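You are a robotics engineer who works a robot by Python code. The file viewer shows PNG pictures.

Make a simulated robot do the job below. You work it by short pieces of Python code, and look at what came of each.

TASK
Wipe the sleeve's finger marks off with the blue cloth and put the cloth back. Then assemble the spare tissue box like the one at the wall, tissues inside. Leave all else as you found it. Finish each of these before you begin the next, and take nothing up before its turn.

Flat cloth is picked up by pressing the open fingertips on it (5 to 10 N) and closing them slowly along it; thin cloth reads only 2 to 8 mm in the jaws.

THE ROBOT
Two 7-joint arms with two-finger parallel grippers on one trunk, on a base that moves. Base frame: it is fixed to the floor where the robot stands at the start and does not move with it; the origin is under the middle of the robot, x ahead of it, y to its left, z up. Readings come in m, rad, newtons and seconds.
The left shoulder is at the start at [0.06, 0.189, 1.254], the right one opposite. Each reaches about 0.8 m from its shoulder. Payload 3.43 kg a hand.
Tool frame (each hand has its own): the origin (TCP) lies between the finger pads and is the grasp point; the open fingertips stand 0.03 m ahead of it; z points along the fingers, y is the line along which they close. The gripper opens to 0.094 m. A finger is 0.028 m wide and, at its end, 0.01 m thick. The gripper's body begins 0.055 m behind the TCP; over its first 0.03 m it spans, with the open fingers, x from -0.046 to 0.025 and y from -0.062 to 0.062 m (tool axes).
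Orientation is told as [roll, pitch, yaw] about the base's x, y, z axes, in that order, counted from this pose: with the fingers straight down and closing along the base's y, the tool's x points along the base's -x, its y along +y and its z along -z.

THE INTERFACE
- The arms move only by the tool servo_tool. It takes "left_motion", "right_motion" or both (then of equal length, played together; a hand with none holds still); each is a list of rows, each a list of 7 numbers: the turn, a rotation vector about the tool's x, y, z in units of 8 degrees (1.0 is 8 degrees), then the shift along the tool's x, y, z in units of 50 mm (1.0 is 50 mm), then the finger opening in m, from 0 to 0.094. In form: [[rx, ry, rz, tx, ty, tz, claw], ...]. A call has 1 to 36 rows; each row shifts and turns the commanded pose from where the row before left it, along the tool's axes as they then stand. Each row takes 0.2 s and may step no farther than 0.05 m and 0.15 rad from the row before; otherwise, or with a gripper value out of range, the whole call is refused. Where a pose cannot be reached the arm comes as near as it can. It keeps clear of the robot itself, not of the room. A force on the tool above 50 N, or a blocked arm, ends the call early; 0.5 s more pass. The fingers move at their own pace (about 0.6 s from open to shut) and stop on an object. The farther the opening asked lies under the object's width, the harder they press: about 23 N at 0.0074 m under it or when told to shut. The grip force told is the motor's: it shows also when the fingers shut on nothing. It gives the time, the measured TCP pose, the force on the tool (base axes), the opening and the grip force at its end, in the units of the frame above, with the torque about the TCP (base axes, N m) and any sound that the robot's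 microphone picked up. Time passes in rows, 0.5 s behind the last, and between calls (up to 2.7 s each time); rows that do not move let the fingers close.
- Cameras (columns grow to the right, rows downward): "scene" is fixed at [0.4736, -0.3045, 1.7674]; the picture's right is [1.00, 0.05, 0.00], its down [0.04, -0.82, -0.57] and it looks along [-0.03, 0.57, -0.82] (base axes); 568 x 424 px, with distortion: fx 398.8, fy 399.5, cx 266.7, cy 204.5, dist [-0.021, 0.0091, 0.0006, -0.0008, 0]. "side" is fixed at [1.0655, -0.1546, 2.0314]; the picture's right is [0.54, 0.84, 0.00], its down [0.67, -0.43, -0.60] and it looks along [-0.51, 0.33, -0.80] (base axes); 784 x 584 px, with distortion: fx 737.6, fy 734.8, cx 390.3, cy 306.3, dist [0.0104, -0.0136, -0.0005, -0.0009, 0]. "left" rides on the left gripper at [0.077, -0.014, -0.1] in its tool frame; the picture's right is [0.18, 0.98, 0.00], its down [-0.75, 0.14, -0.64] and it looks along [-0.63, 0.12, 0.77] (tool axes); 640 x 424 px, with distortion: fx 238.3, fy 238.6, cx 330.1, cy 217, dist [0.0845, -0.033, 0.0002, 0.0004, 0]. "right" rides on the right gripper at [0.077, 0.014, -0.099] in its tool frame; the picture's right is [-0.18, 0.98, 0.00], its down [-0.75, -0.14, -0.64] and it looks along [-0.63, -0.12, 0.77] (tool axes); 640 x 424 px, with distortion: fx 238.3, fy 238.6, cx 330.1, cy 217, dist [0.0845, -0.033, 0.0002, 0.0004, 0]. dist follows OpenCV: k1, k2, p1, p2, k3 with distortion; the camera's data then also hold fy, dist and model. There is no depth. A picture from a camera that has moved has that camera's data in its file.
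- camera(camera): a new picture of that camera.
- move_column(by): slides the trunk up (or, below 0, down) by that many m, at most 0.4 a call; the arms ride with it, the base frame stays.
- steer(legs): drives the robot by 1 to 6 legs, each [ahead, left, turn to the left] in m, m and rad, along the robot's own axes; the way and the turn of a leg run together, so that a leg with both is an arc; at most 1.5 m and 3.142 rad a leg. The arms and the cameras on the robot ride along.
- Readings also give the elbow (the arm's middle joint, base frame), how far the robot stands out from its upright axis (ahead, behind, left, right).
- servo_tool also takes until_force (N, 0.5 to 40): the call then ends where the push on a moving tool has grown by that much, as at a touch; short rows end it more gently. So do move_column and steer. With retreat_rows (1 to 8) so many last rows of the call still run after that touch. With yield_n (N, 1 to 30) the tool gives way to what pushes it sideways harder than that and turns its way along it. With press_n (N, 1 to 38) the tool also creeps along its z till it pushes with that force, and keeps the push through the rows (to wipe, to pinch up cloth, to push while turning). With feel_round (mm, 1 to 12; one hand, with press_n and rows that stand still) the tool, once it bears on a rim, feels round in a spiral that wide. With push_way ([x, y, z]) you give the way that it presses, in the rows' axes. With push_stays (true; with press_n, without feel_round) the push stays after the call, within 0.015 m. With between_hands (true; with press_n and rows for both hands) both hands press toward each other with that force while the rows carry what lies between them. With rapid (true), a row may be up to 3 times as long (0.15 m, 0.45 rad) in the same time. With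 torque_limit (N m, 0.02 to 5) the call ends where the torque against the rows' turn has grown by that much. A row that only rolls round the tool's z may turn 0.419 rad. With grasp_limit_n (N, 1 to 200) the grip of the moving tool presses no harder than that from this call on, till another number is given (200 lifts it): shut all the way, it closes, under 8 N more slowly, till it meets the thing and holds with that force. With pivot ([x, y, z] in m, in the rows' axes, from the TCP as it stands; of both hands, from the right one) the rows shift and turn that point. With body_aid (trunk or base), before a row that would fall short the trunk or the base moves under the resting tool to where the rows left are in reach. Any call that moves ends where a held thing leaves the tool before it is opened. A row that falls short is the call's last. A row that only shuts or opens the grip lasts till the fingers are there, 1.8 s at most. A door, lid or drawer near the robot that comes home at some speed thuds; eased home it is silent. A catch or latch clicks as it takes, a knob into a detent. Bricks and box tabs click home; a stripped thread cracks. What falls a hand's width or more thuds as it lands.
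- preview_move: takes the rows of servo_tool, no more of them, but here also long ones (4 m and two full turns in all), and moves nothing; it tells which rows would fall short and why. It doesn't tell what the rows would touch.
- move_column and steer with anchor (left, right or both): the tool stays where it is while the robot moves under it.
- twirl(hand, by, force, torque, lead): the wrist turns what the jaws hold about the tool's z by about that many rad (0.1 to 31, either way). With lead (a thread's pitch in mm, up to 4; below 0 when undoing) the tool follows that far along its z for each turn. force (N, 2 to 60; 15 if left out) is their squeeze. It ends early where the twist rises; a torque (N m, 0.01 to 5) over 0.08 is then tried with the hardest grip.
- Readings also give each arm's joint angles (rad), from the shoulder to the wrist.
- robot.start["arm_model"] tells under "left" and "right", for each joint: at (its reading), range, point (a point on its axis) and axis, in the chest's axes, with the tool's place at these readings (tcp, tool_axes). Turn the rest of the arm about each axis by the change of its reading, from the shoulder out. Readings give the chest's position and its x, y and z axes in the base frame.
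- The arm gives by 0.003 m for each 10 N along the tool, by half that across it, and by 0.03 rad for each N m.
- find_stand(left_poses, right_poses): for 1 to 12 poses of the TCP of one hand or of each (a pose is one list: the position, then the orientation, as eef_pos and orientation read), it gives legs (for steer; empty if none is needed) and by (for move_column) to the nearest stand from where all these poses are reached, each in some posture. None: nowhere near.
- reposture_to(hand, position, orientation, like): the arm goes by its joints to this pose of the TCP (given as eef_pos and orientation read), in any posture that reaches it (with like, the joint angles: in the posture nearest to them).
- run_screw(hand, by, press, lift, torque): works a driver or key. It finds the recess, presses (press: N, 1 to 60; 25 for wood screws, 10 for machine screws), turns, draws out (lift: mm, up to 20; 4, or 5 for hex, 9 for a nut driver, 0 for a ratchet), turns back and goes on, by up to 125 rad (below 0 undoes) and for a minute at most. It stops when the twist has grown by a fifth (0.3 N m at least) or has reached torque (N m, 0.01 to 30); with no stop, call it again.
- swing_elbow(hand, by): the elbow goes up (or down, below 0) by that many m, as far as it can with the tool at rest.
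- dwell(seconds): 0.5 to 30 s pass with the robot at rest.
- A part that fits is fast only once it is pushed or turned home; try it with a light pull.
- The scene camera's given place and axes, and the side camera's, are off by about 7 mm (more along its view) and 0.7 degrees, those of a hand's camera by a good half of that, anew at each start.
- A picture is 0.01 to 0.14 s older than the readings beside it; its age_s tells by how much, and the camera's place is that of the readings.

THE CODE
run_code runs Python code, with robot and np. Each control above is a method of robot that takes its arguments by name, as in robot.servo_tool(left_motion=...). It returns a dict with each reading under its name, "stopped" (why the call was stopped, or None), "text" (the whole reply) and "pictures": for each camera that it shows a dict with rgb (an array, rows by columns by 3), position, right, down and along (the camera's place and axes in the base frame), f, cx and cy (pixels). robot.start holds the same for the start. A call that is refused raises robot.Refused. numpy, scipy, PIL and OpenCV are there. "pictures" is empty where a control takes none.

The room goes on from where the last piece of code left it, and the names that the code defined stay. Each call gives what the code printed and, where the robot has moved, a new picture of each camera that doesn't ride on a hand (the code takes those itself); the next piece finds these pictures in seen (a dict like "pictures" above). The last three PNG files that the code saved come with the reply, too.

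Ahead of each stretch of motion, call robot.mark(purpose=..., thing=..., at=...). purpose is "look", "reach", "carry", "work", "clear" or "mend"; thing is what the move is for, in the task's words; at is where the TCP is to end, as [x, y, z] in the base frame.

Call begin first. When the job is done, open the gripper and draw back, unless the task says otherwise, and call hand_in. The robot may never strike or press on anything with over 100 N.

Request:
begin()

```text
The code runs in /workdir/runs/start0.
clock: 0.0
left_eef_pos: [0.2381, 0.5005, 1.1053]
left_orientation: [0.0, -0.001, 0.0]
left_ft_force: [-0.7, 0.3, 0.5]
left_moment: [0.0, 0.0, -0.02]
left_width: 0.0941
left_grip_force: 0.2
left_joint angles: [1.051, 0.302, 0.356, 1.862, 0.0, 0.621, -1.051]
left_elbow: [0.1453, 0.338, 1.5109]
right_eef_pos: [0.3184, -0.1439, 1.1294]
right_orientation: [-0.001, -0.001, 0.002]
right_ft_force: [0.0, 0.4, 0.9]
right_moment: [-0.01, 0.01, 0.01]
right_width: 0.0938
right_grip_force: 0.1
right_joint angles: [-0.169, 0.042, 0.302, 2.26, 0.0, 0.538, 0.169]
right_elbow: [0.1536, -0.1751, 1.5485]
trunk travel left (down, up): [-0.826, 0.164]
robot x, y, heading: [0.0019, 0.0002, 0.003]
stands out: [0.366, 0.23, 0.562, 0.263]
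chest position: [-0.0001, 0.001, 1.2536]
chest axes: [[1.0, 0.0, -0.0007], [0.0, 1.0, -0.001], [0.0007, 0.001, 1.0]]
at 0 s; pictures: scene, side
```

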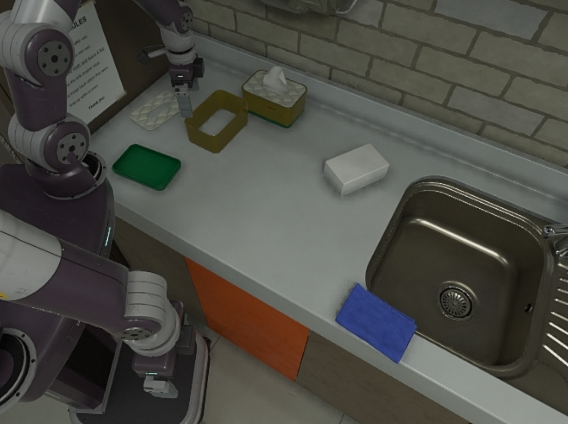

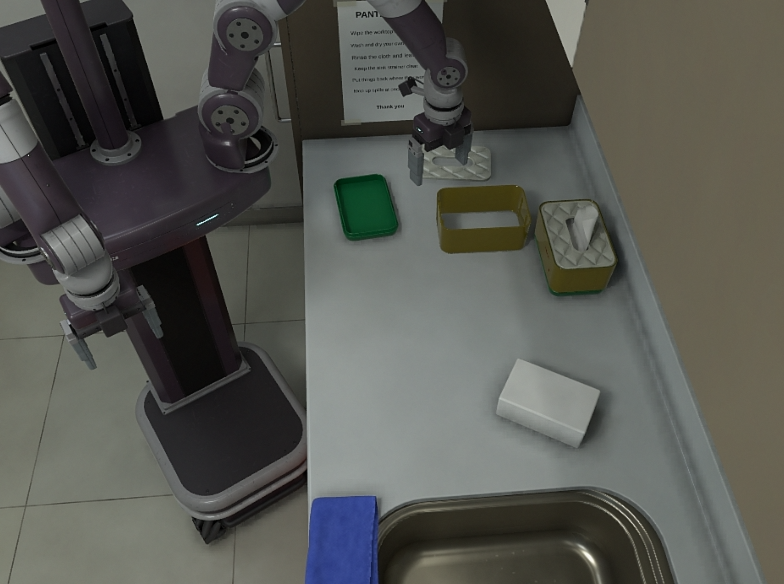

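```python
from PIL import Image
import cv2, json
print(robot.start.keys())
print(robot.start['text'] if 'text' in robot.start else '')
print(robot.start['arm_model'])
P={}
for c in ['scene','side','left','right']:
    r=robot.camera(camera=c)
    P[c]=r['pictures'][c]
    print(c,{k:v for k,v in P[c].items() if k!='rgb'})
def save(p,name,box=None,s=3):
    a=p['rgb'] if isinstance(p,dict) else p
    im=Image.fromarray(np.asarray(a,dtype=np.uint8))
    if box: im=im.crop(box)
    im=im.resize((int(im.width*s),int(im.height*s)),Image.BICUBIC)
    im.save(name)
save(P['side'],'a.png',(320,120,640,320),4)
save(P['left'],'b.png',None,2)
save(P['right'],'c.png',None,2)
```

```text
dict_keys(['stopped', 'text', 'clock', 'left_eef_pos', 'left_orientation', 'left_ft_force', 'left_moment', 'left_width', 'left_grip_force', 'left_joint angles', 'left_elbow', 'right_eef_pos', 'right_orientation', 'right_ft_force', 'right_moment', 'right_width', 'right_grip_force', 'right_joint angles', 'right_elbow', 'trunk travel left (down, up)', 'robot x, y, heading', 'stands out', 'chest position', 'chest axes', 'pictures', 'arm_model'])
clock: 0.0
left_eef_pos: [0.2381, 0.5005, 1.1053]
left_orientation: [0.0, -0.001, 0.0]
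left_ft_force: [-0.7, 0.3, 0.5]
left_moment: [0.0, 0.0, -0.02]
left_width: 0.0941
left_grip_force: 0.2
left_joint angles: [1.051, 0.302, 0.356, 1.862, 0.0, 0.621, -1.051]
left_elbow: [0.1453, 0.338, 1.5109]
right_eef_pos: [0.3184, -0.1439, 1.1294]
right_orientation: [-0.001, -0.001, 0.002]
right_ft_force: [0.0, 0.4, 0.9]
right_moment: [-0.01, 0.01, 0.01]
right_width: 0.0938
right_grip_force: 0.1
right_joint angles: [-0.169, 0.042, 0.302, 2.26, 0.0, 0.538, 0.169]
right_elbow: [0.1536, -0.1751, 1.5485]
trunk travel left (down, up): [-0.826, 0.164]
robot x, y, heading: [0.0019, 0.0002, 0.003]
stands out: [0.366, 0.23, 0.562, 0.263]
chest position: [-0.0001, 0.001, 1.2536]
chest axes: [[1.0, 0.0, -0.0007], [0.0, 1.0, -0.001], [0.0007, 0.001, 1.0]]
{'left': {'at': [1.04999, 0.30177, 0.35535, 1.86296, -0.00017, 0.62134, -1.04999], 'range': [[-2.25147, 2.25147], [-0.31416, 2.70526], [-0.45379, 1.65806], [0.03491, 2.56563], [-2.86234, 2.86234], [-2.00713, 0.95993], [-3.00197, 3.00197]], 'point': [[0.0592, 0.1877, -0.0994], [0.0592, 0.1876, 0.0006], [0.0826, 0.2284, 0.1523], [0.1444, 0.3362, 0.2569], [0.1835, 0.4044, 0.2068], [0.2369, 0.4975, 0.0574], [0.237, 0.4975, -0.0126]], 'axis': [[-0.0007, -0.001, 1.0], [-0.8674, 0.4976, -0.0001], [-0.8674, 0.4976, -0.0001], [-0.8674, 0.4976, -0.0001], [-0.2902, -0.5058, 0.8123], [-0.8674, 0.4976, 0.0], [-0.0007, -0.0012, 1.0]], 'slides': [False, False, False, False, False, False, False], 'tcp': [0.2371, 0.4977, -0.1476], 'tool_axes': [[-1.0, 0.0, -0.0007], [0.0, 1.0, 0.0012], [0.0007, 0.0012, -1.0]]}, 'right': {'at': [-0.16842, 0.04241, 0.30194, 2.25968, -0.00017, 0.53756, 0.16842], 'range': [[-2.25147, 2.25147], [-0.31416, 2.70526], [-0.45379, 1.65806], [0.03491, 2.56563], [-2.86234, 2.86234], [-2.00713, 0.95993], [-3.00197, 3.00197]], 'point':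 [[0.0592, -0.19, -0.0997], [0.0592, -0.1901, 0.0003], [0.0657, -0.1891, 0.1589], [0.1506, -0.1748, 0.2967], [0.2237, -0.1623, 0.2401], [0.3167, -0.1463, 0.0822], [0.3167, -0.1463, 0.0122]], 'axis': [[0.0007, 0.001, -1.0], [-0.1677, 0.9858, 0.0009], [-0.1677, 0.9858, 0.0009], [-0.1677, 0.9858, 0.0009], [0.5053, 0.0867, -0.8586], [-0.1678, 0.9858, 0.0008], [0.0006, 0.0009, -1.0]], 'slides': [False, False, False, False, False, False, False], 'tcp': [0.3168, -0.1462, -0.1228], 'tool_axes': [[-1.0, -0.0001, -0.0006], [-0.0001, 1.0, 0.0009], [0.0006, 0.0009, -1.0]]}}
scene {'position': array([ 0.4736, -0.3045,  1.7674]), 'right': array([0.9988, 0.0495, 0.    ]), 'down': array([ 0.0407, -0.8213, -0.569 ]), 'along': array([-0.0282,  0.5683, -0.8223]), 'f': 398.8, 'cx': 266.7, 'cy': 204.5, 'fy': 399.5, 'dist': array([-0.021 ,  0.0091,  0.0006, -0.0008,  0.    ]), 'model': 'radial', 'age_s': 0.068}
side {'position': array([ 1.0655, -0.1546,  2.0314]), 'right': array([0.5438, 0.8392, 0.    ]), 'down': array([ 0.6695, -0.4339, -0.6029]), 'along': array([-0.506 ,  0.3279, -0.7978]), 'f': 737.6, 'cx': 390.3, 'cy': 306.3, 'fy': 734.8, 'dist': array([ 0.0104, -0.0136, -0.0005, -0.0009,  0.    ]), 'model': 'radial', 'age_s': 0.104}
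left {'position': array([0.1602, 0.4844, 1.2044]), 'right': array([-1.828e-01,  9.831e-01,  6.000e-04]), 'down': array([0.7547, 0.1399, 0.641 ]), 'along': array([ 0.6301,  0.1177, -0.7675]), 'f': 238.3, 'cx': 330.1, 'cy': 217.0, 'fy': 238.6, 'dist': array([ 0.0845, -0.033 ,  0.0002,  0.0004,  0.    ]), 'model': 'radial', 'age_s': 0.028}
right {'position': array([ 0.2424, -0.1285,  1.2299]), 'right': array([ 1.835e-01,  9.830e-01, -1.000e-04]), 'down': array([ 0.7542, -0.1407,  0.6413]), 'along': array([ 0.6304, -0.1177, -0.7672]), 'f': 238.3, 'cx': 330.1, 'cy': 217.0, 'fy': 238.6, 'dist': array([ 0.0845, -0.033 ,  0.0002,  0.0004,  0.    ]), 'model': 'radial', 'age_s': 0.038}
at 0 s; pictures: a.png, b.png, c.png
```

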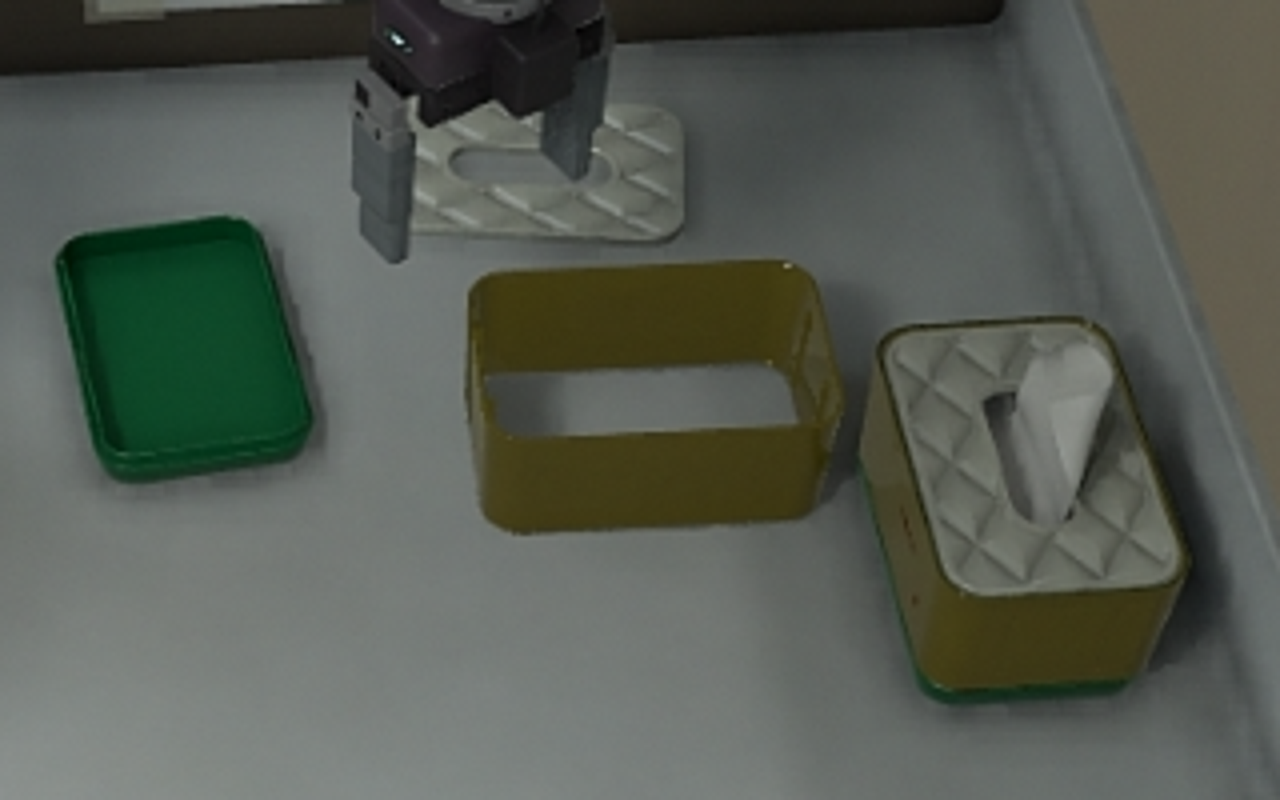

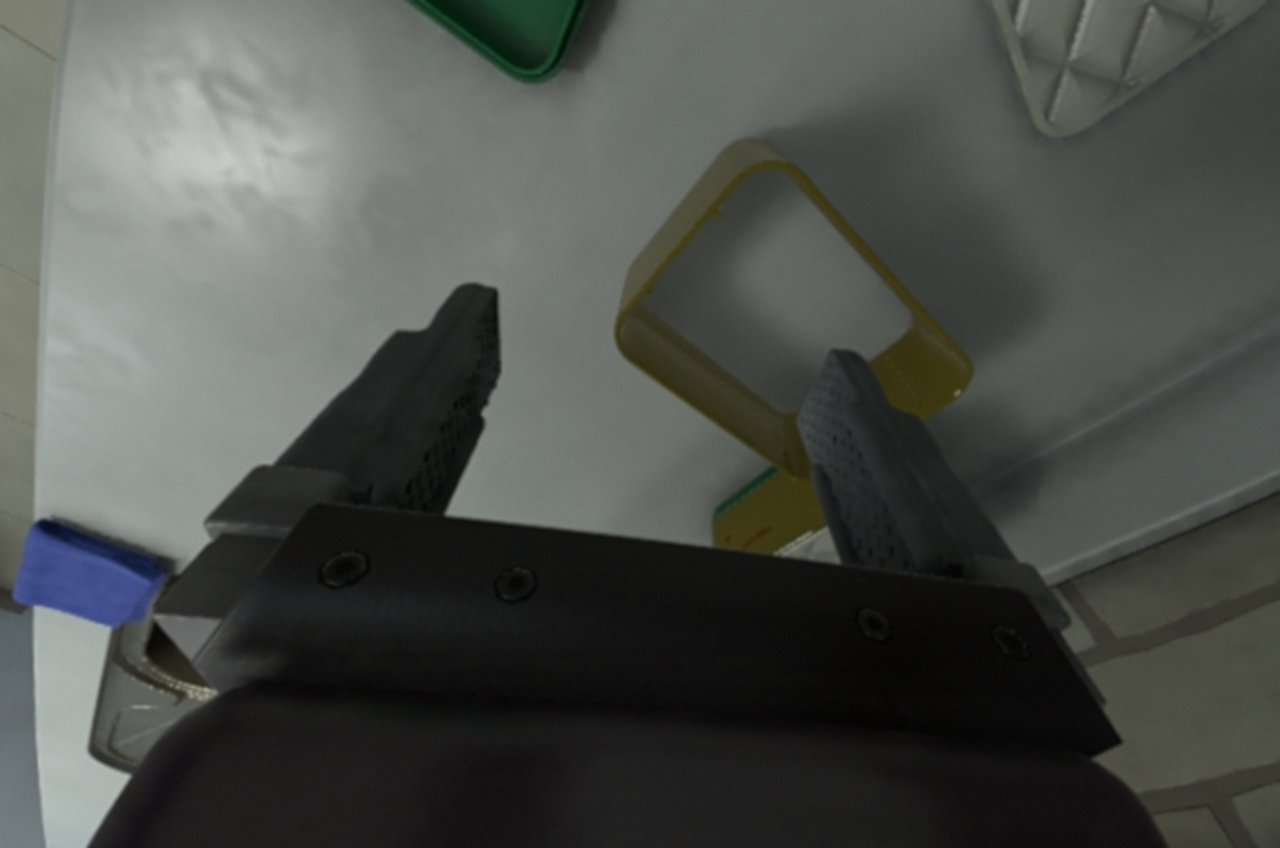

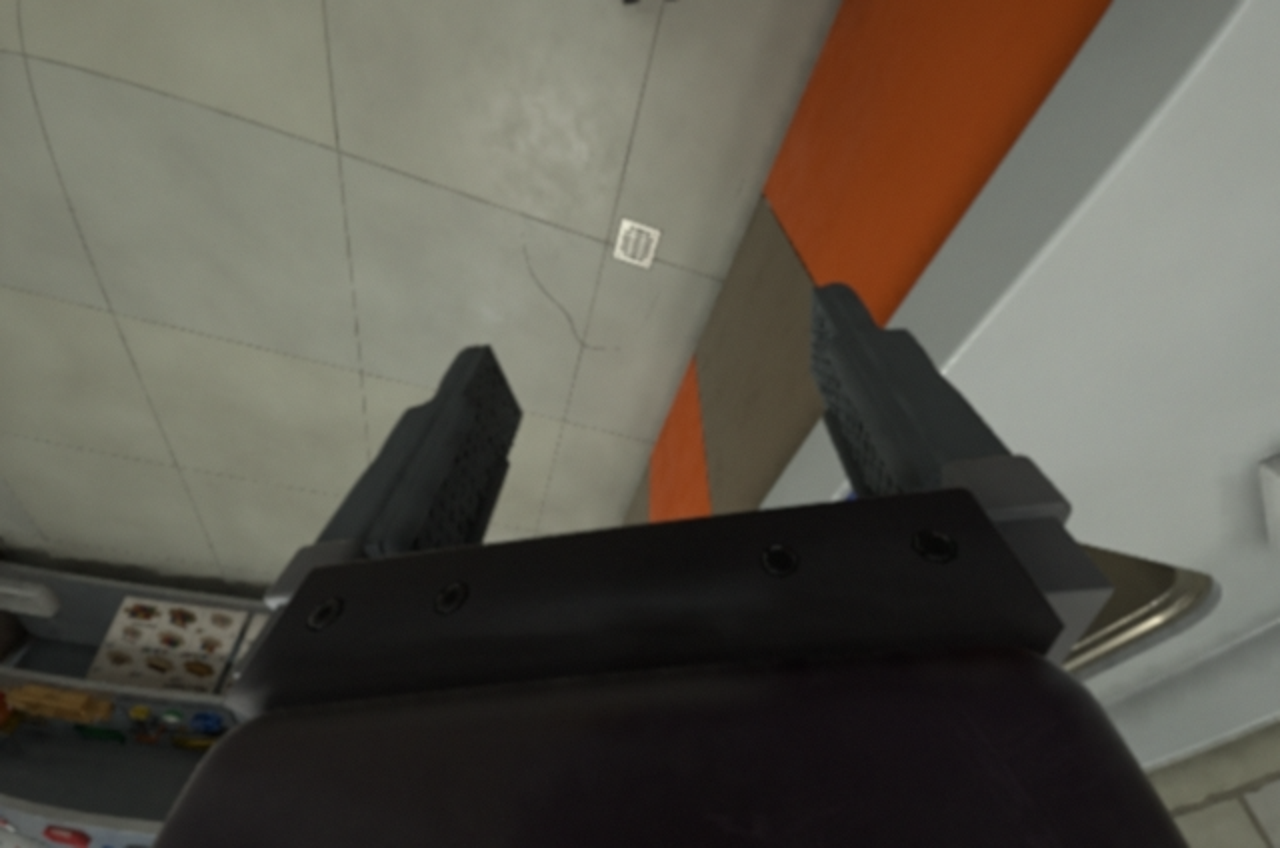

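```python
def avg(c,n=6):
    ps=[robot.camera(camera=c)['pictures'][c] for _ in range(n)]
    p=dict(ps[-1]); p['rgb']=np.mean([q['rgb'].astype(float) for q in ps],0); 
    p['sd']=np.std([q['rgb'].astype(float) for q in ps],0).mean()
    return p
A={c:avg(c) for c in ['scene','side','left']}
print([A[c]['sd'] for c in A])
def save(p,name,box=None,s=3,g=1.0,gamma=1.0):
    a=p['rgb'] if isinstance(p,dict) else p
    a=np.clip(255*(np.asarray(a,float)*g/255)**gamma,0,255)
    im=Image.fromarray(np.asarray(a,dtype=np.uint8))
    if box: im=im.crop(box)
    im=im.resize((int(im.width*s),int(im.height*s)),Image.LANCZOS)
    im.save(name)
save(A['scene'],'a.png',(100,50,320,200),6,1.6)
save(A['left'],'b.png',(290,50,500,290),5,1.6)
save(A['side'],'c.png',(420,170,630,310),6,1.7)
```

```text
[np.float64(0.663198597481422), np.float64(0.6630432058909946), np.float64(3.778080042887472)]
at 0 s; pictures: a.png, b.png, c.png
```

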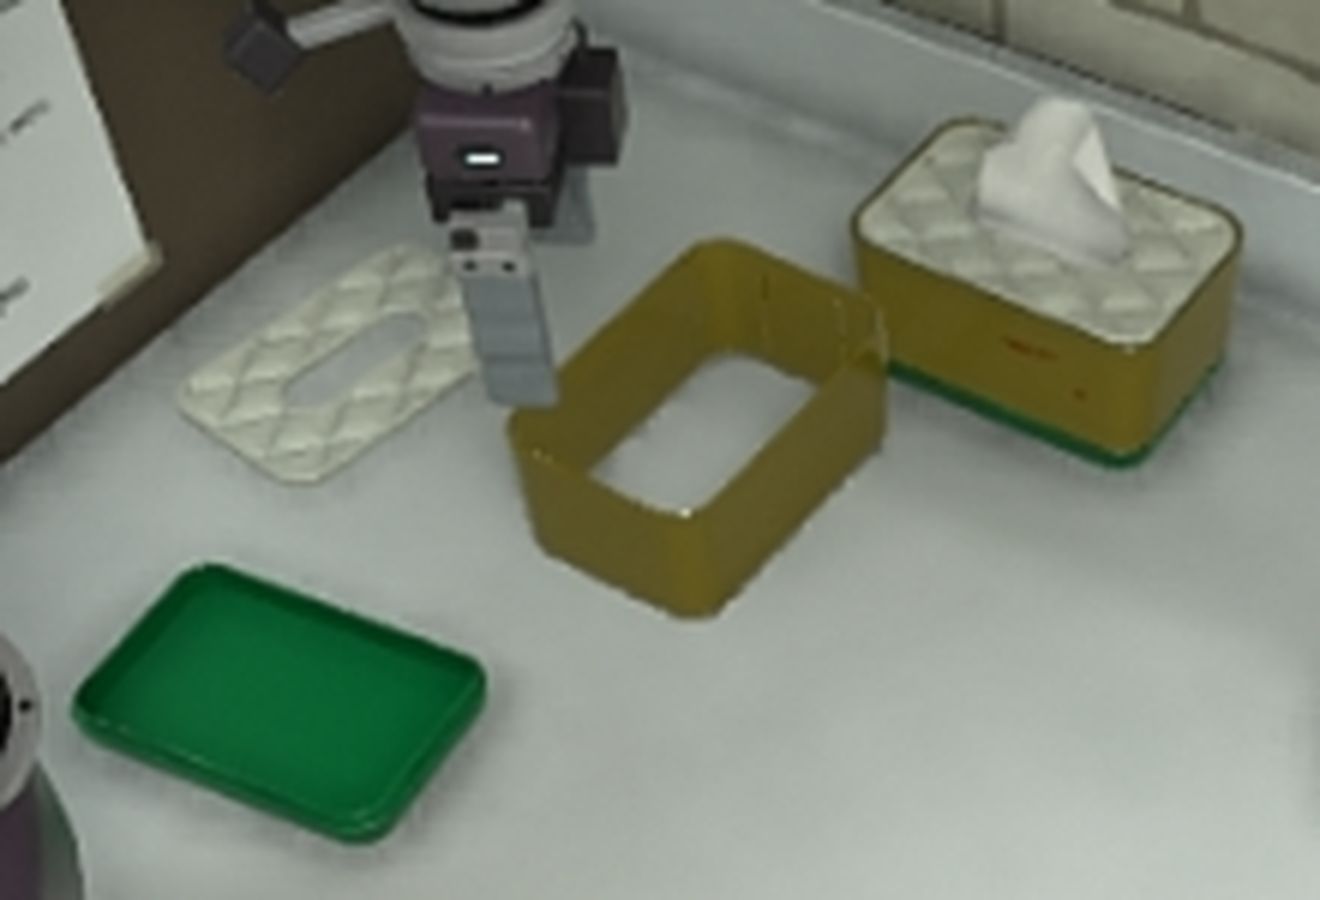

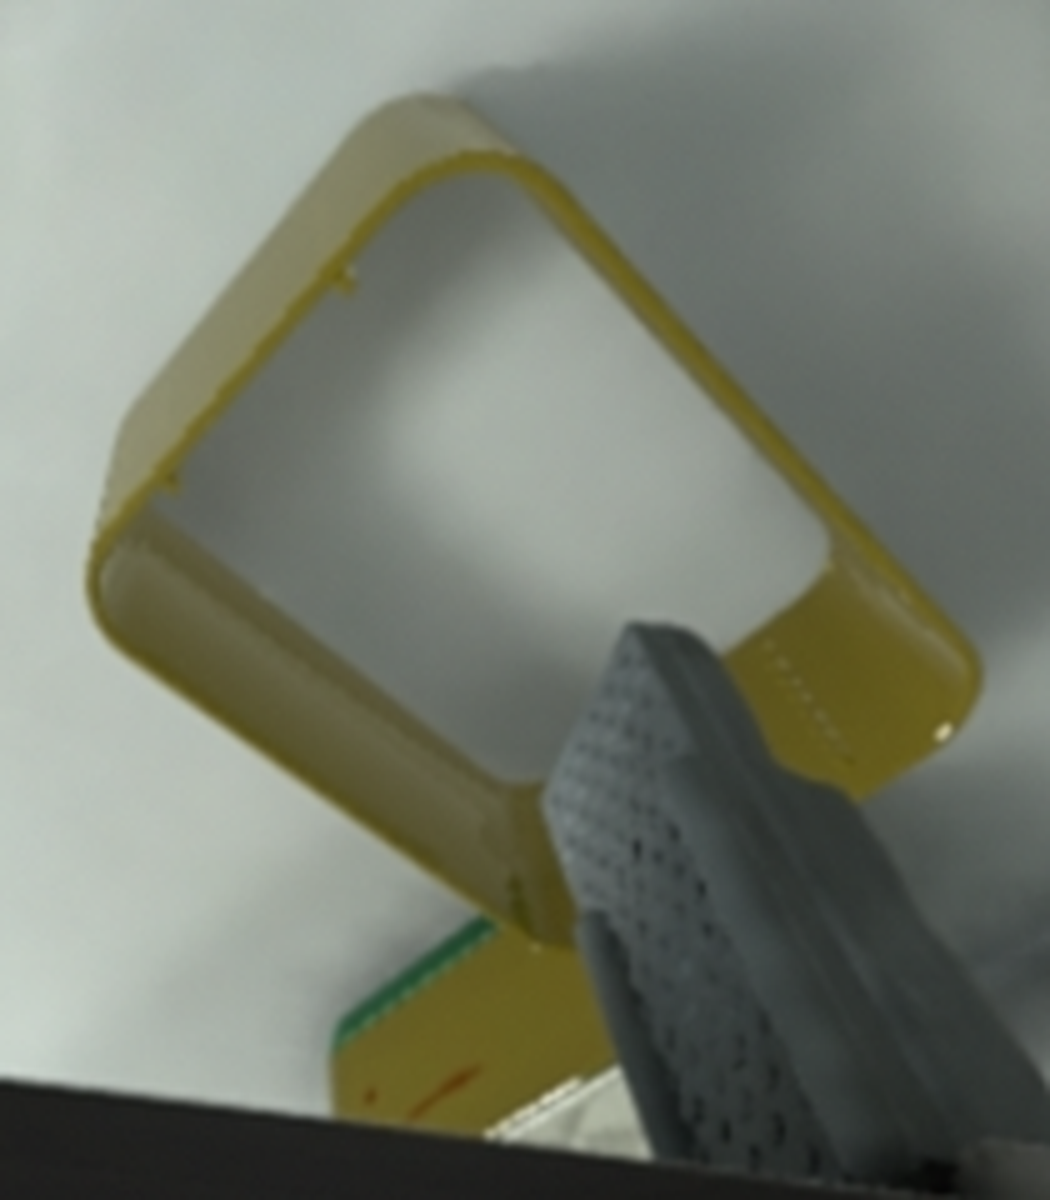

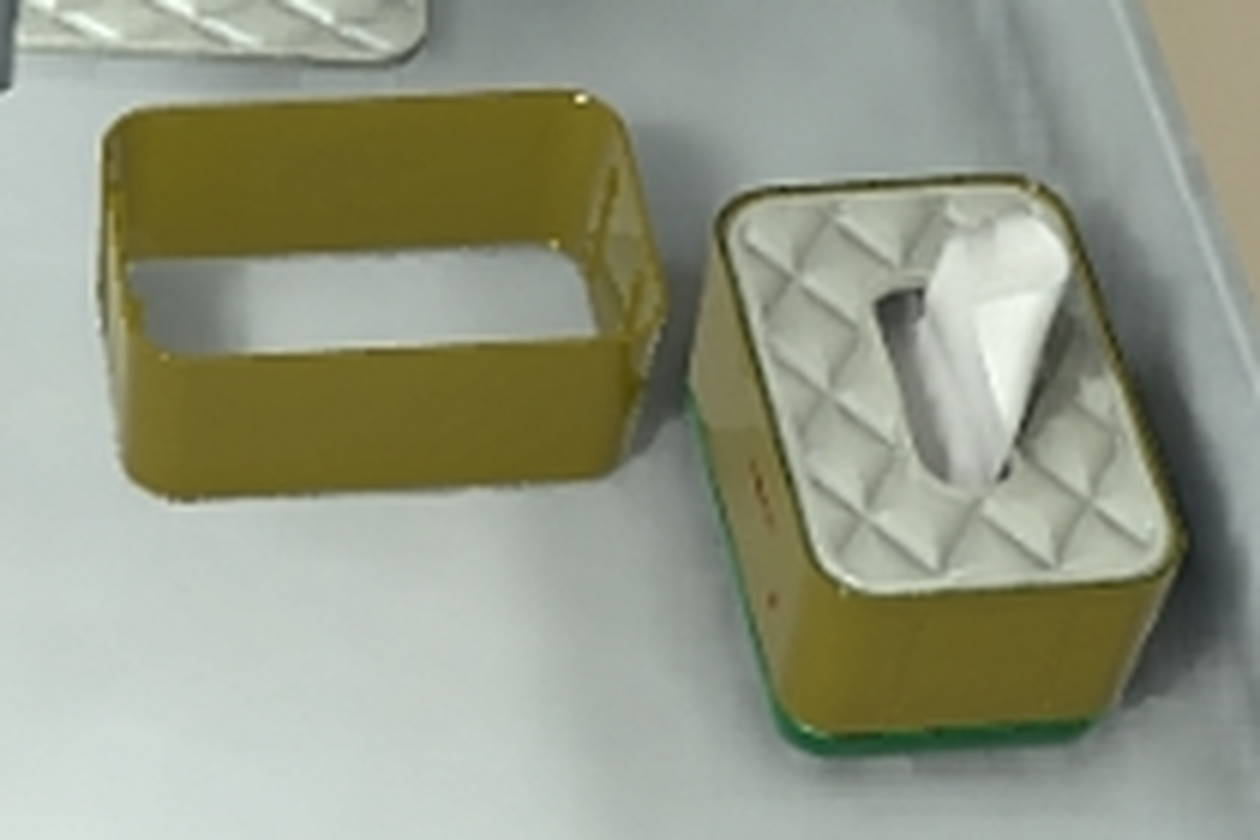

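```python
from scipy.spatial.transform import Rotation as Rot
np.set_printoptions(precision=4,suppress=True,linewidth=160)
def Kd(p): return np.array([[p['f'],0,p['cx']],[0,p['fy'],p['cy']],[0,0,1.]]),np.array(p['dist'],float)
def Rc(p): return np.array([p['right'],p['down'],p['along']],float).T
def ray(p,uv):
    K,d=Kd(p); n=cv2.undistortPointsIter(np.array([[uv]],float),K,d,None,None,(3,50,1e-9))[0,0]
    v=Rc(p)@np.array([n[0],n[1],1]); return np.array(p['position'],float),v/np.linalg.norm(v)
def onz(p,uv,z):
    o,v=ray(p,uv); return o+v*(z-o[2])/v[2]
def tri(*obs):
    Am=np.zeros((3,3));b=np.zeros(3);rs=[ray(p,uv) for p,uv in obs]
    for o,v in rs:
        M=np.eye(3)-np.outer(v,v);Am+=M;b+=M@o
    x=np.linalg.solve(Am,b)
    return x,[round(float(np.linalg.norm(np.cross(x-o,v))),4) for o,v in rs]
def proj(p,X):
    X=np.atleast_2d(np.array(X,float)); K,d=Kd(p)
    Xc=(X-p['position'])@Rc(p)
    return cv2.projectPoints(Xc.reshape(-1,1,3),np.zeros(3),np.zeros(3),K,d)[0].reshape(-1,2)
try:
    ray(A['side'],(1,1))
except Exception as e:
    print(e)
    def ray(p,uv):
        K,d=Kd(p); n=cv2.undistortPoints(np.array([[uv]],float),K,d)[0,0]
        v=Rc(p)@np.array([n[0],n[1],1]); return np.array(p['position'],float),v/np.linalg.norm(v)
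sc,sd,lf=A['scene'],A['side'],A['left']
print('red dot',tri((sc,(100+1080/6-.5,50+394/6-.5)),(sd,(420+773/6-.5,170+599/6-.5)),(lf,(290+370/5-.5,50+1095/5-.5))))
save(sc,'a.png',(300,120,440,380),4,1.5)
save(sd,'b.png',(280,330,640,584),3.5,1.5)
def stretch(p,box,name,s=8,lo=25,hi=95):
    a=np.clip((p['rgb'].astype(float)-lo)/(hi-lo)*255,0,255); save(a,name,box,s)
a=np.clip((sd['rgb'][180:260,430:540]-[40,40,0])*5,0,255); b=np.clip((sc['rgb'][80:160,175:285]-[40,40,0])*5,0,255)
save(np.vstack([a,b]),'c.png',None,7)
```

```text
red dot (array([0.4681, 0.5949, 0.946 ]), [0.0057, 0.0012, 0.0063])
at 0 s; pictures: a.png, b.png, c.png
```

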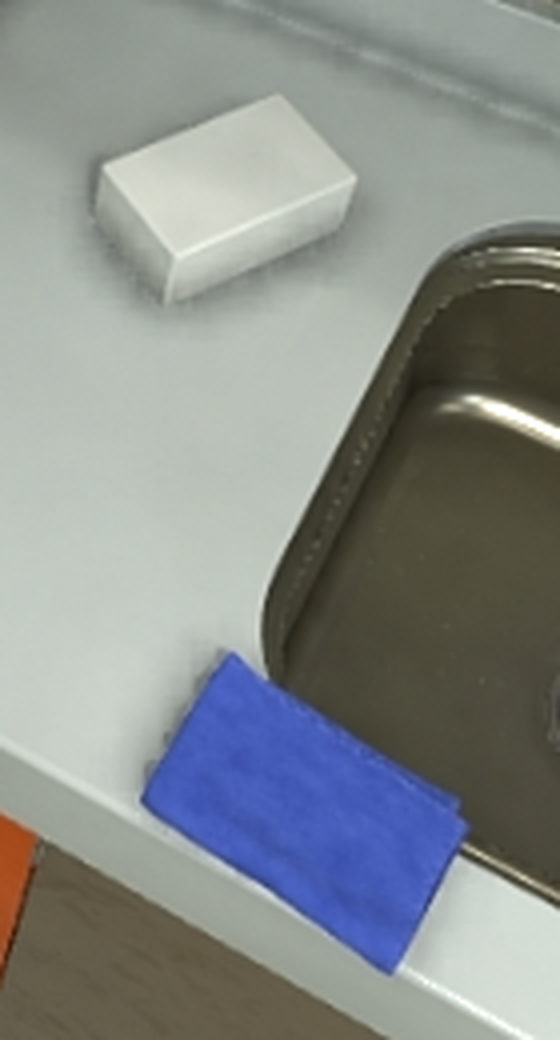

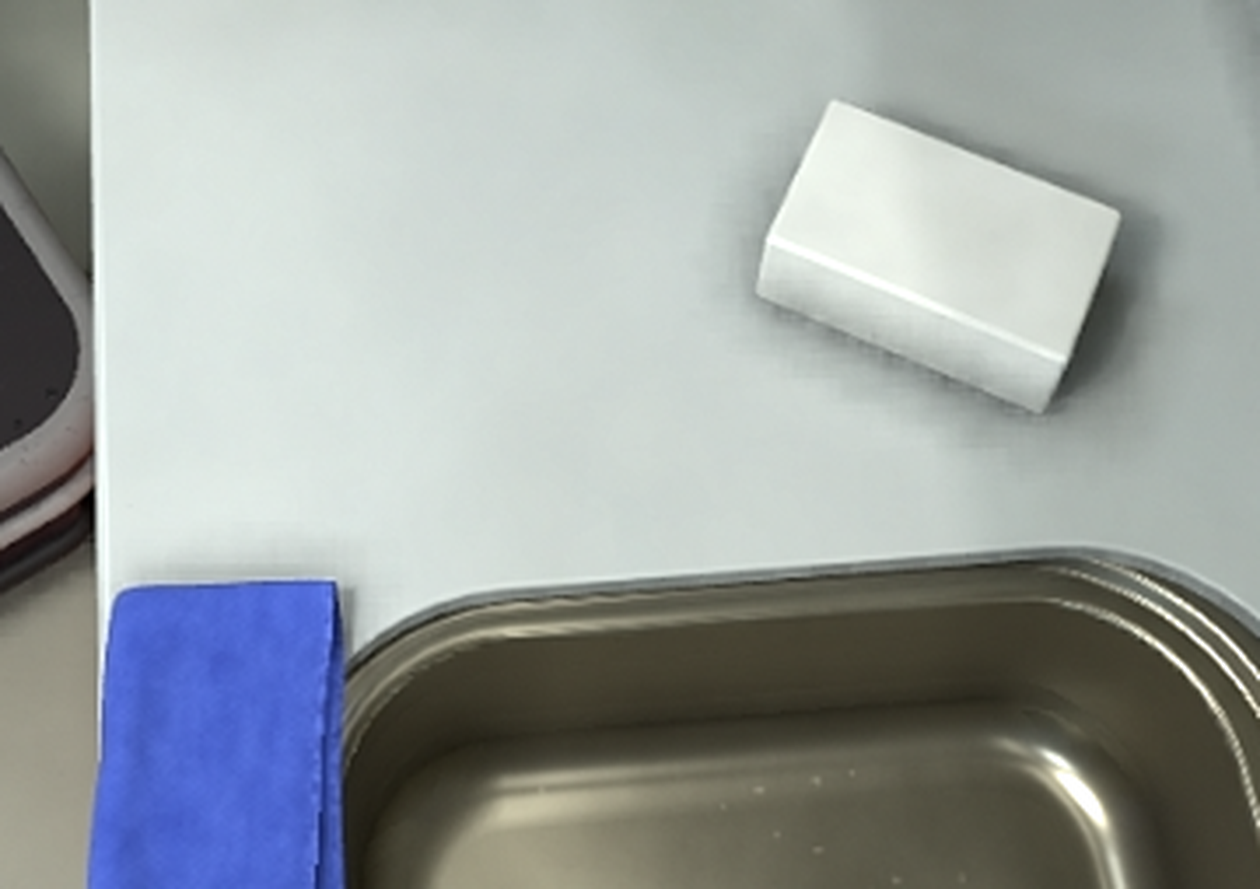

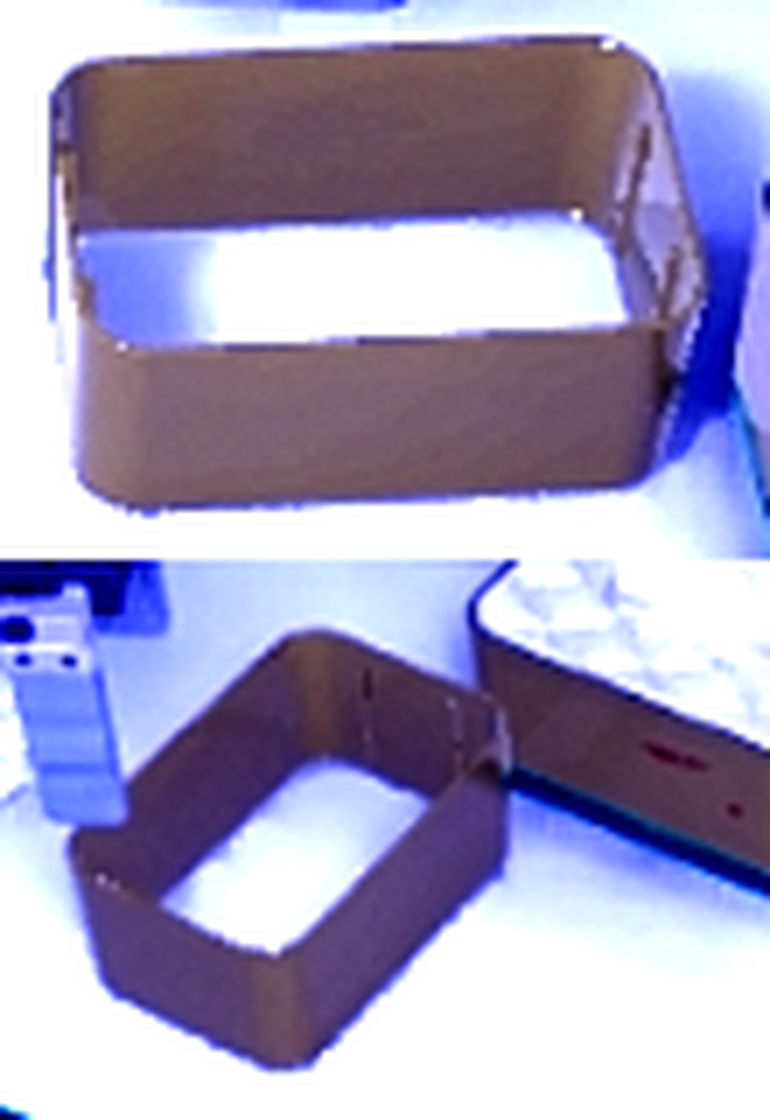

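```python
def S1(x,y): return (300+x/4-.5,120+y/4-.5)
def S2(x,y): return (280+x/3.5-.5,330+y/3.5-.5)
pairs={'t_a':((103,166),(835,100)),'t_b':((280,94),(1121,213)),'t_c':((358,177),(1066,361)),'t_d':((176,256),(768,237)),'t_d_low':((168,304),(757,292)),'t_c_low':((345,224),(1043,413)),'cl_a':((232,651),(335,581)),'cl_b':((141,798),(116,590))}
T={}
for k,(a,b) in pairs.items():
    T[k],e=tri((sc,S1(*a)),(sd,S2(*b))); print(k,T[k],e)
for a,b in [('t_a','t_b'),('t_b','t_c'),('t_c','t_d'),('t_d','t_a'),('cl_a','cl_b')]: print(a,b,np.linalg.norm(T[a]-T[b]))
for z in [0.89,0.9,0.91]:
    e1=onz(sd,(303,142),z);e2=onz(sd,(307.5,490),z); print(z,e1,e2,np.degrees(np.arctan2(*(e2-e1)[1::-1])))
    print(onz(sc,(113,196),z),onz(sc,(520,423),z))
```

```text
t_a [0.5962 0.4149 0.9473] [0.0016, 0.0016]
t_b [0.7229 0.4893 0.9468] [0.0024, 0.0024]
t_c [0.7682 0.4135 0.9477] [0.0015, 0.0015]
t_d [0.6408 0.3377 0.9496] [0.001, 0.001]
t_d_low [0.6431 0.3363 0.8995] [0.0014, 0.0014]
t_c_low [0.7702 0.4099 0.9016] [0.0013, 0.0013]
cl_a [0.6627 0.0779 0.9174] [0.0003, 0.0003]
cl_b [ 0.6082 -0.0062  0.9067] [0.0006, 0.0006]
t_a t_b 0.14691842846893216
t_b t_c 0.08831873584471193
t_c t_d 0.14824563434251764
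t_d t_a 0.08918815475055225
cl_a cl_b 0.10073215806429901
0.89 [-0.1734  0.4059  0.89  ] [ 0.5845 -0.0037  0.89  ] -28.386901742751473
[0.0243 0.3093 0.89  ] [ 0.9647 -0.1915  0.89  ]
0.9 [-0.1625  0.401   0.9   ] [ 0.5887 -0.005   0.9   ] -28.386901742751473
[0.0295 0.3024 0.9   ] [ 0.9591 -0.1928  0.9   ]
0.91 [-0.1517  0.396   0.91  ] [ 0.5929 -0.0063  0.91  ] -28.38690174275147
[0.0346 0.2954 0.91  ] [ 0.9535 -0.1941  0.91  ]
at 0 s; pictures: none, as the robot has not moved
```

```python
TH=np.radians(-28.2)
U=np.array([np.cos(TH),np.sin(TH),0]);V=np.array([-np.sin(TH),np.cos(TH),0]);Z=np.array([0,0,1.])
CF=np.array([U,V,Z]).T
def W(u,v,z): return CF@np.array([u,v,z],float)
def C(x): return np.asarray(x,float)@CF
def ortho(p,u0,u1,v0,v1,z,res=0.0005,g=1.6,grid=0.05):
    us=np.arange(u0,u1,res);vs=np.arange(v1,v0,-res)
    uu,vv=np.meshgrid(us,vs)
    X=np.stack([uu,vv,np.full_like(uu,z)],-1).reshape(-1,3)@CF.T
    px=fproj(p,X).reshape(len(vs),len(us),2).astype(np.float32)
    im=cv2.remap(np.clip(p['rgb']*g,0,255).astype(np.uint8),px[...,0],px[...,1],cv2.INTER_CUBIC)
    if grid:
        for u in np.arange(np.ceil(u0/grid)*grid,u1,grid):
            x=int(round((u-u0)/res)); im[::4,min(x,im.shape[1]-1)]=(255,0,0); cv2.putText(im,'%.2f'%u,(x+2,12),0,0.4,(255,0,0))
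        for v in np.arange(np.ceil(v0/grid)*grid,v1,grid):
            y=int(round((v1-v)/res)); im[min(y,im.shape[0]-1),::4]=(255,0,0); cv2.putText(im,'%.2f'%v,(2,y-2),0,0.4,(255,0,0))
    return im
def fproj(p,X):
    Xc=(np.atleast_2d(X)-p['position'])@Rc(p); z=np.maximum(Xc[:,2],1e-3)
    x=Xc[:,0]/z;y=Xc[:,1]/z;r2=np.minimum(x*x+y*y,3.2);k1,k2,p1,p2,k3=p['dist']
    k=1+k1*r2+k2*r2*r2
    return np.stack([p['f']*(x*k+2*p1*x*y+p2*(r2+2*x*x))+p['cx'],p['fy']*(y*k+p1*(r2+2*y*y)+2*p2*x*y)+p['cy']],-1)
print(C(T['t_a']),C(T['cl_a']),C(T['cl_b']),C([0.4681,0.5949,0.946]),C(robot.start['left_eef_pos']),C(robot.start['right_eef_pos']))
Image.fromarray(ortho(sd,-0.4,0.8,0.2,0.95,0.9,0.001)).save('a.png')
Image.fromarray(ortho(sc,-0.4,0.8,0.2,0.95,0.9,0.001)).save('b.png')
Image.fromarray(ortho(lf,-0.4,0.8,0.2,0.95,0.9,0.001)).save('c.png')
```

```text
[0.3294 0.6474 0.9473] [0.5472 0.3818 0.9174] [0.539  0.2819 0.9067] [0.1314 0.7455 0.946 ] [-0.0267  0.5536  1.1053] [0.3486 0.0236 1.1294]
at 0 s; pictures: a.png, b.png, c.png
```

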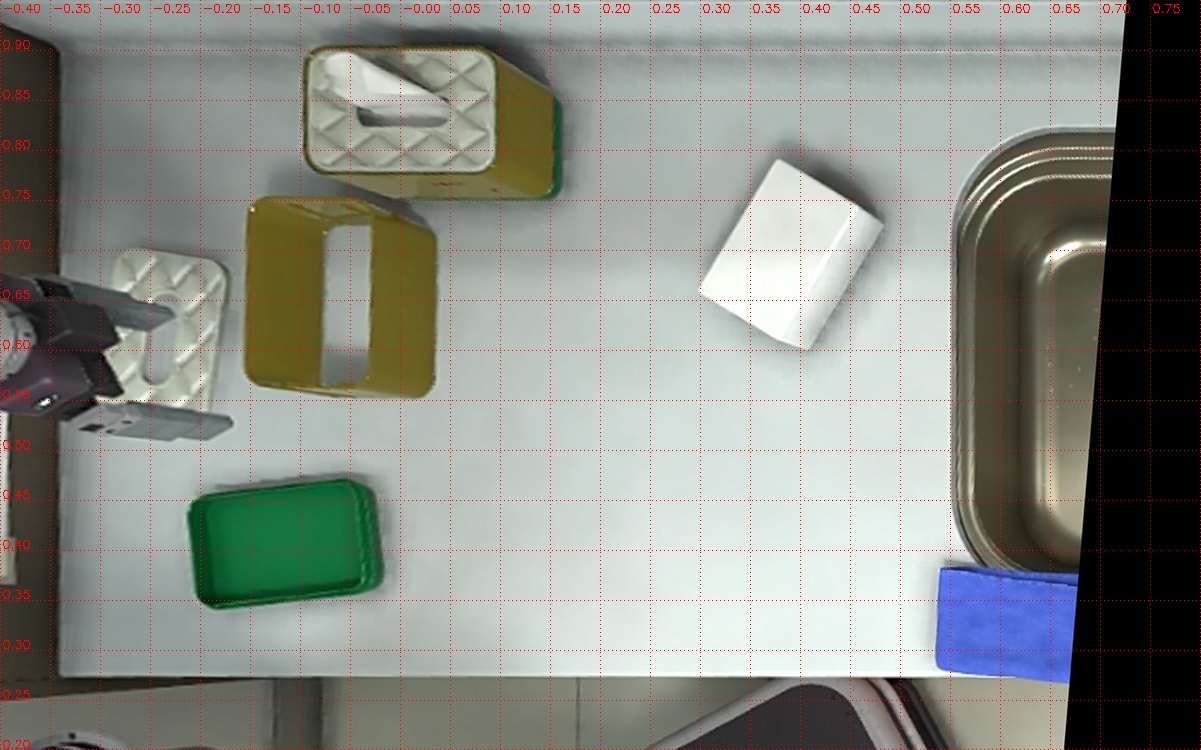

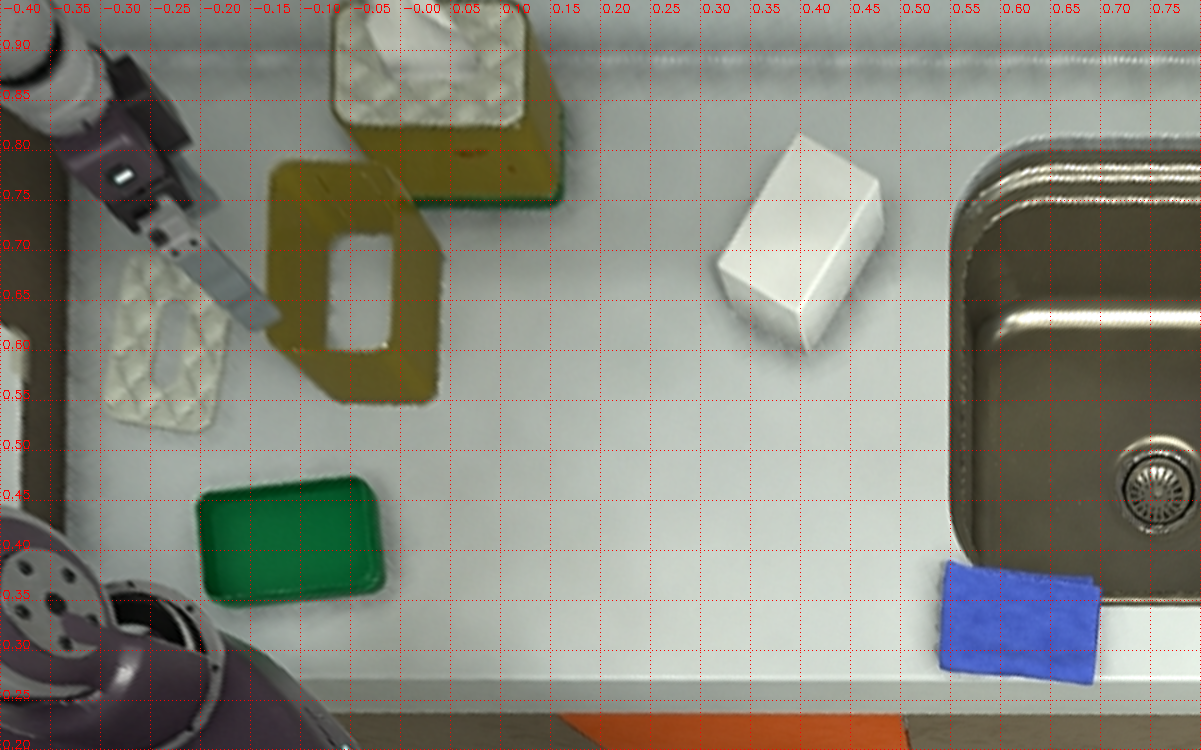

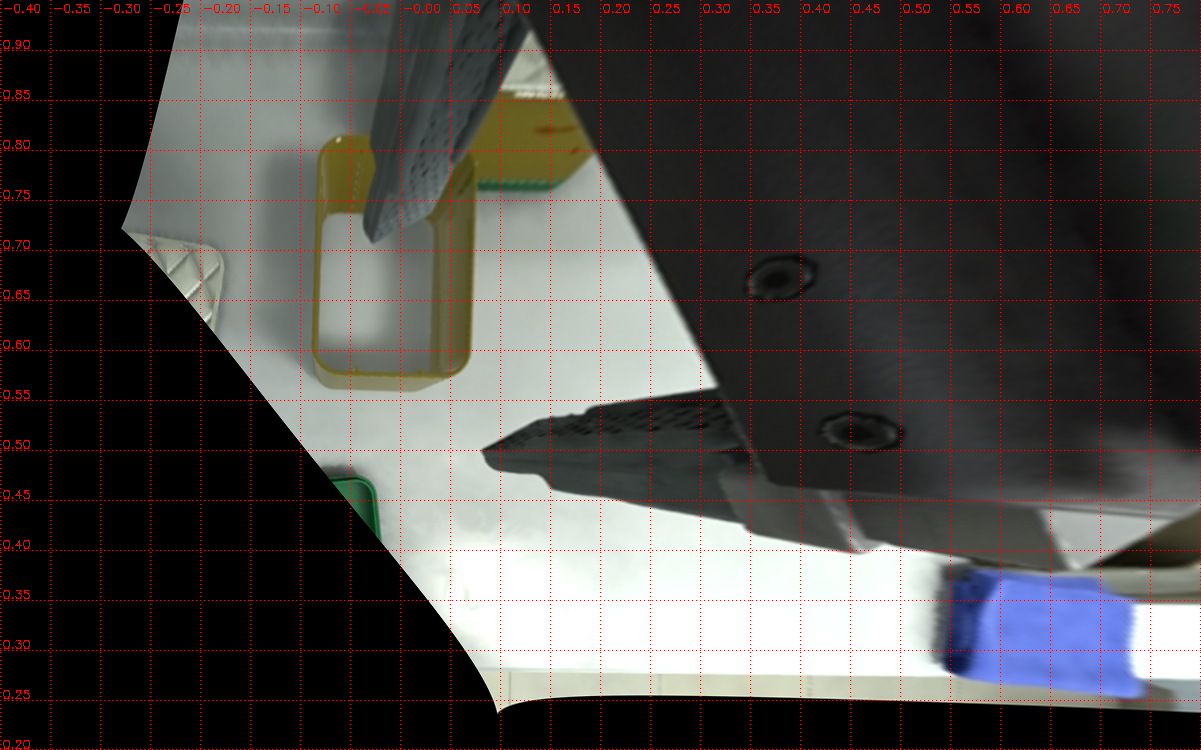

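```python
from scipy.optimize import least_squares
AM=robot.start['arm_model']
def fk(hand,q,chest_p=np.zeros(3),chest_R=np.eye(3)):
    m=AM[hand];R=np.eye(3);t=np.zeros(3);pts=[]
    for i in range(7):
        a=np.array(m['axis'][i]);a/=np.linalg.norm(a);p=np.array(m['point'][i])
        pts.append(R@p+t)
        Ri=Rot.from_rotvec(a*(q[i]-m['at'][i])).as_matrix()
        t=t+R@(p-Ri@p);R=R@Ri
    tcp=R@np.array(m['tcp'])+t;Rt=R@np.array(m['tool_axes']).T
    return chest_p+chest_R@tcp,chest_R@Rt,[chest_p+chest_R@p for p in pts]
def ik(hand,pos,Rt,cp,cR,q0=None,n=4):
    m=AM[hand];lo,hi=np.array(m['range']).T;best=None
    rng=np.random.default_rng(0)
    for k in range(n):
        q=np.array(m['at'] if q0 is None else q0) if k==0 else rng.uniform(lo,hi)
        q=np.clip(q,lo+.031,hi-.031)
        def f(q):
            p,R,_=fk(hand,q,cp,cR);return np.r_[p-pos,0.2*Rot.from_matrix(R.T@Rt).as_rotvec()]
        s=least_squares(f,q,bounds=(lo+.03,hi-.03),max_nfev=40)
        e=np.linalg.norm(s.fun)
        if best is None or e<best[0]: best=(e,s.x)
        if e<1e-3:break
    return best
R0=np.diag([-1.,1,-1])
def ori2R(o): return Rot.from_euler('xyz',o).as_matrix()@R0
def R2ori(R): return Rot.from_matrix(R@R0.T).as_euler('xyz')
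for q in [[0,1.57,0,0.035,0,0,0],[0,1.57,-0.2,0.035,0,0,0]]:
    p,R,pts=fk('left',q);print(p,np.array(pts),R)
save(sd,'a.png',(100,300,340,560),4,2.0)
save(sc,'b.png',(50,230,340,424),4,2.0)
save(sd,'c.png',(200,0,620,240),3,2.0)
```

```text
[ 0.8531  0.1876 -0.0149] [[ 0.0592  0.1877 -0.0994]
 [ 0.0592  0.1875  0.0006]
 [ 0.218   0.1875  0.0008]
 [ 0.3767  0.1876 -0.0336]
 [ 0.4644  0.1876 -0.0019]
 [ 0.6482  0.1876 -0.008 ]
 [ 0.7182  0.1875 -0.0104]] [[-0.0335 -0.      0.9994]
 [ 0.0009  1.      0.0001]
 [-0.9994  0.0009 -0.0335]]
[0.8436 0.1874 0.1116] [[ 0.0592  0.1877 -0.0994]
 [ 0.0592  0.1875  0.0006]
 [ 0.218   0.1875  0.0008]
 [ 0.3804  0.1875 -0.0014]
 [ 0.46    0.1875  0.0471]
 [ 0.6414  0.1875  0.0776]
 [ 0.7105  0.1874  0.0892]] [[ 0.1657 -0.      0.9862]
 [ 0.0009  1.     -0.0001]
 [-0.9862  0.0009  0.1657]]
at 0 s; pictures: a.png, b.png, c.png
```

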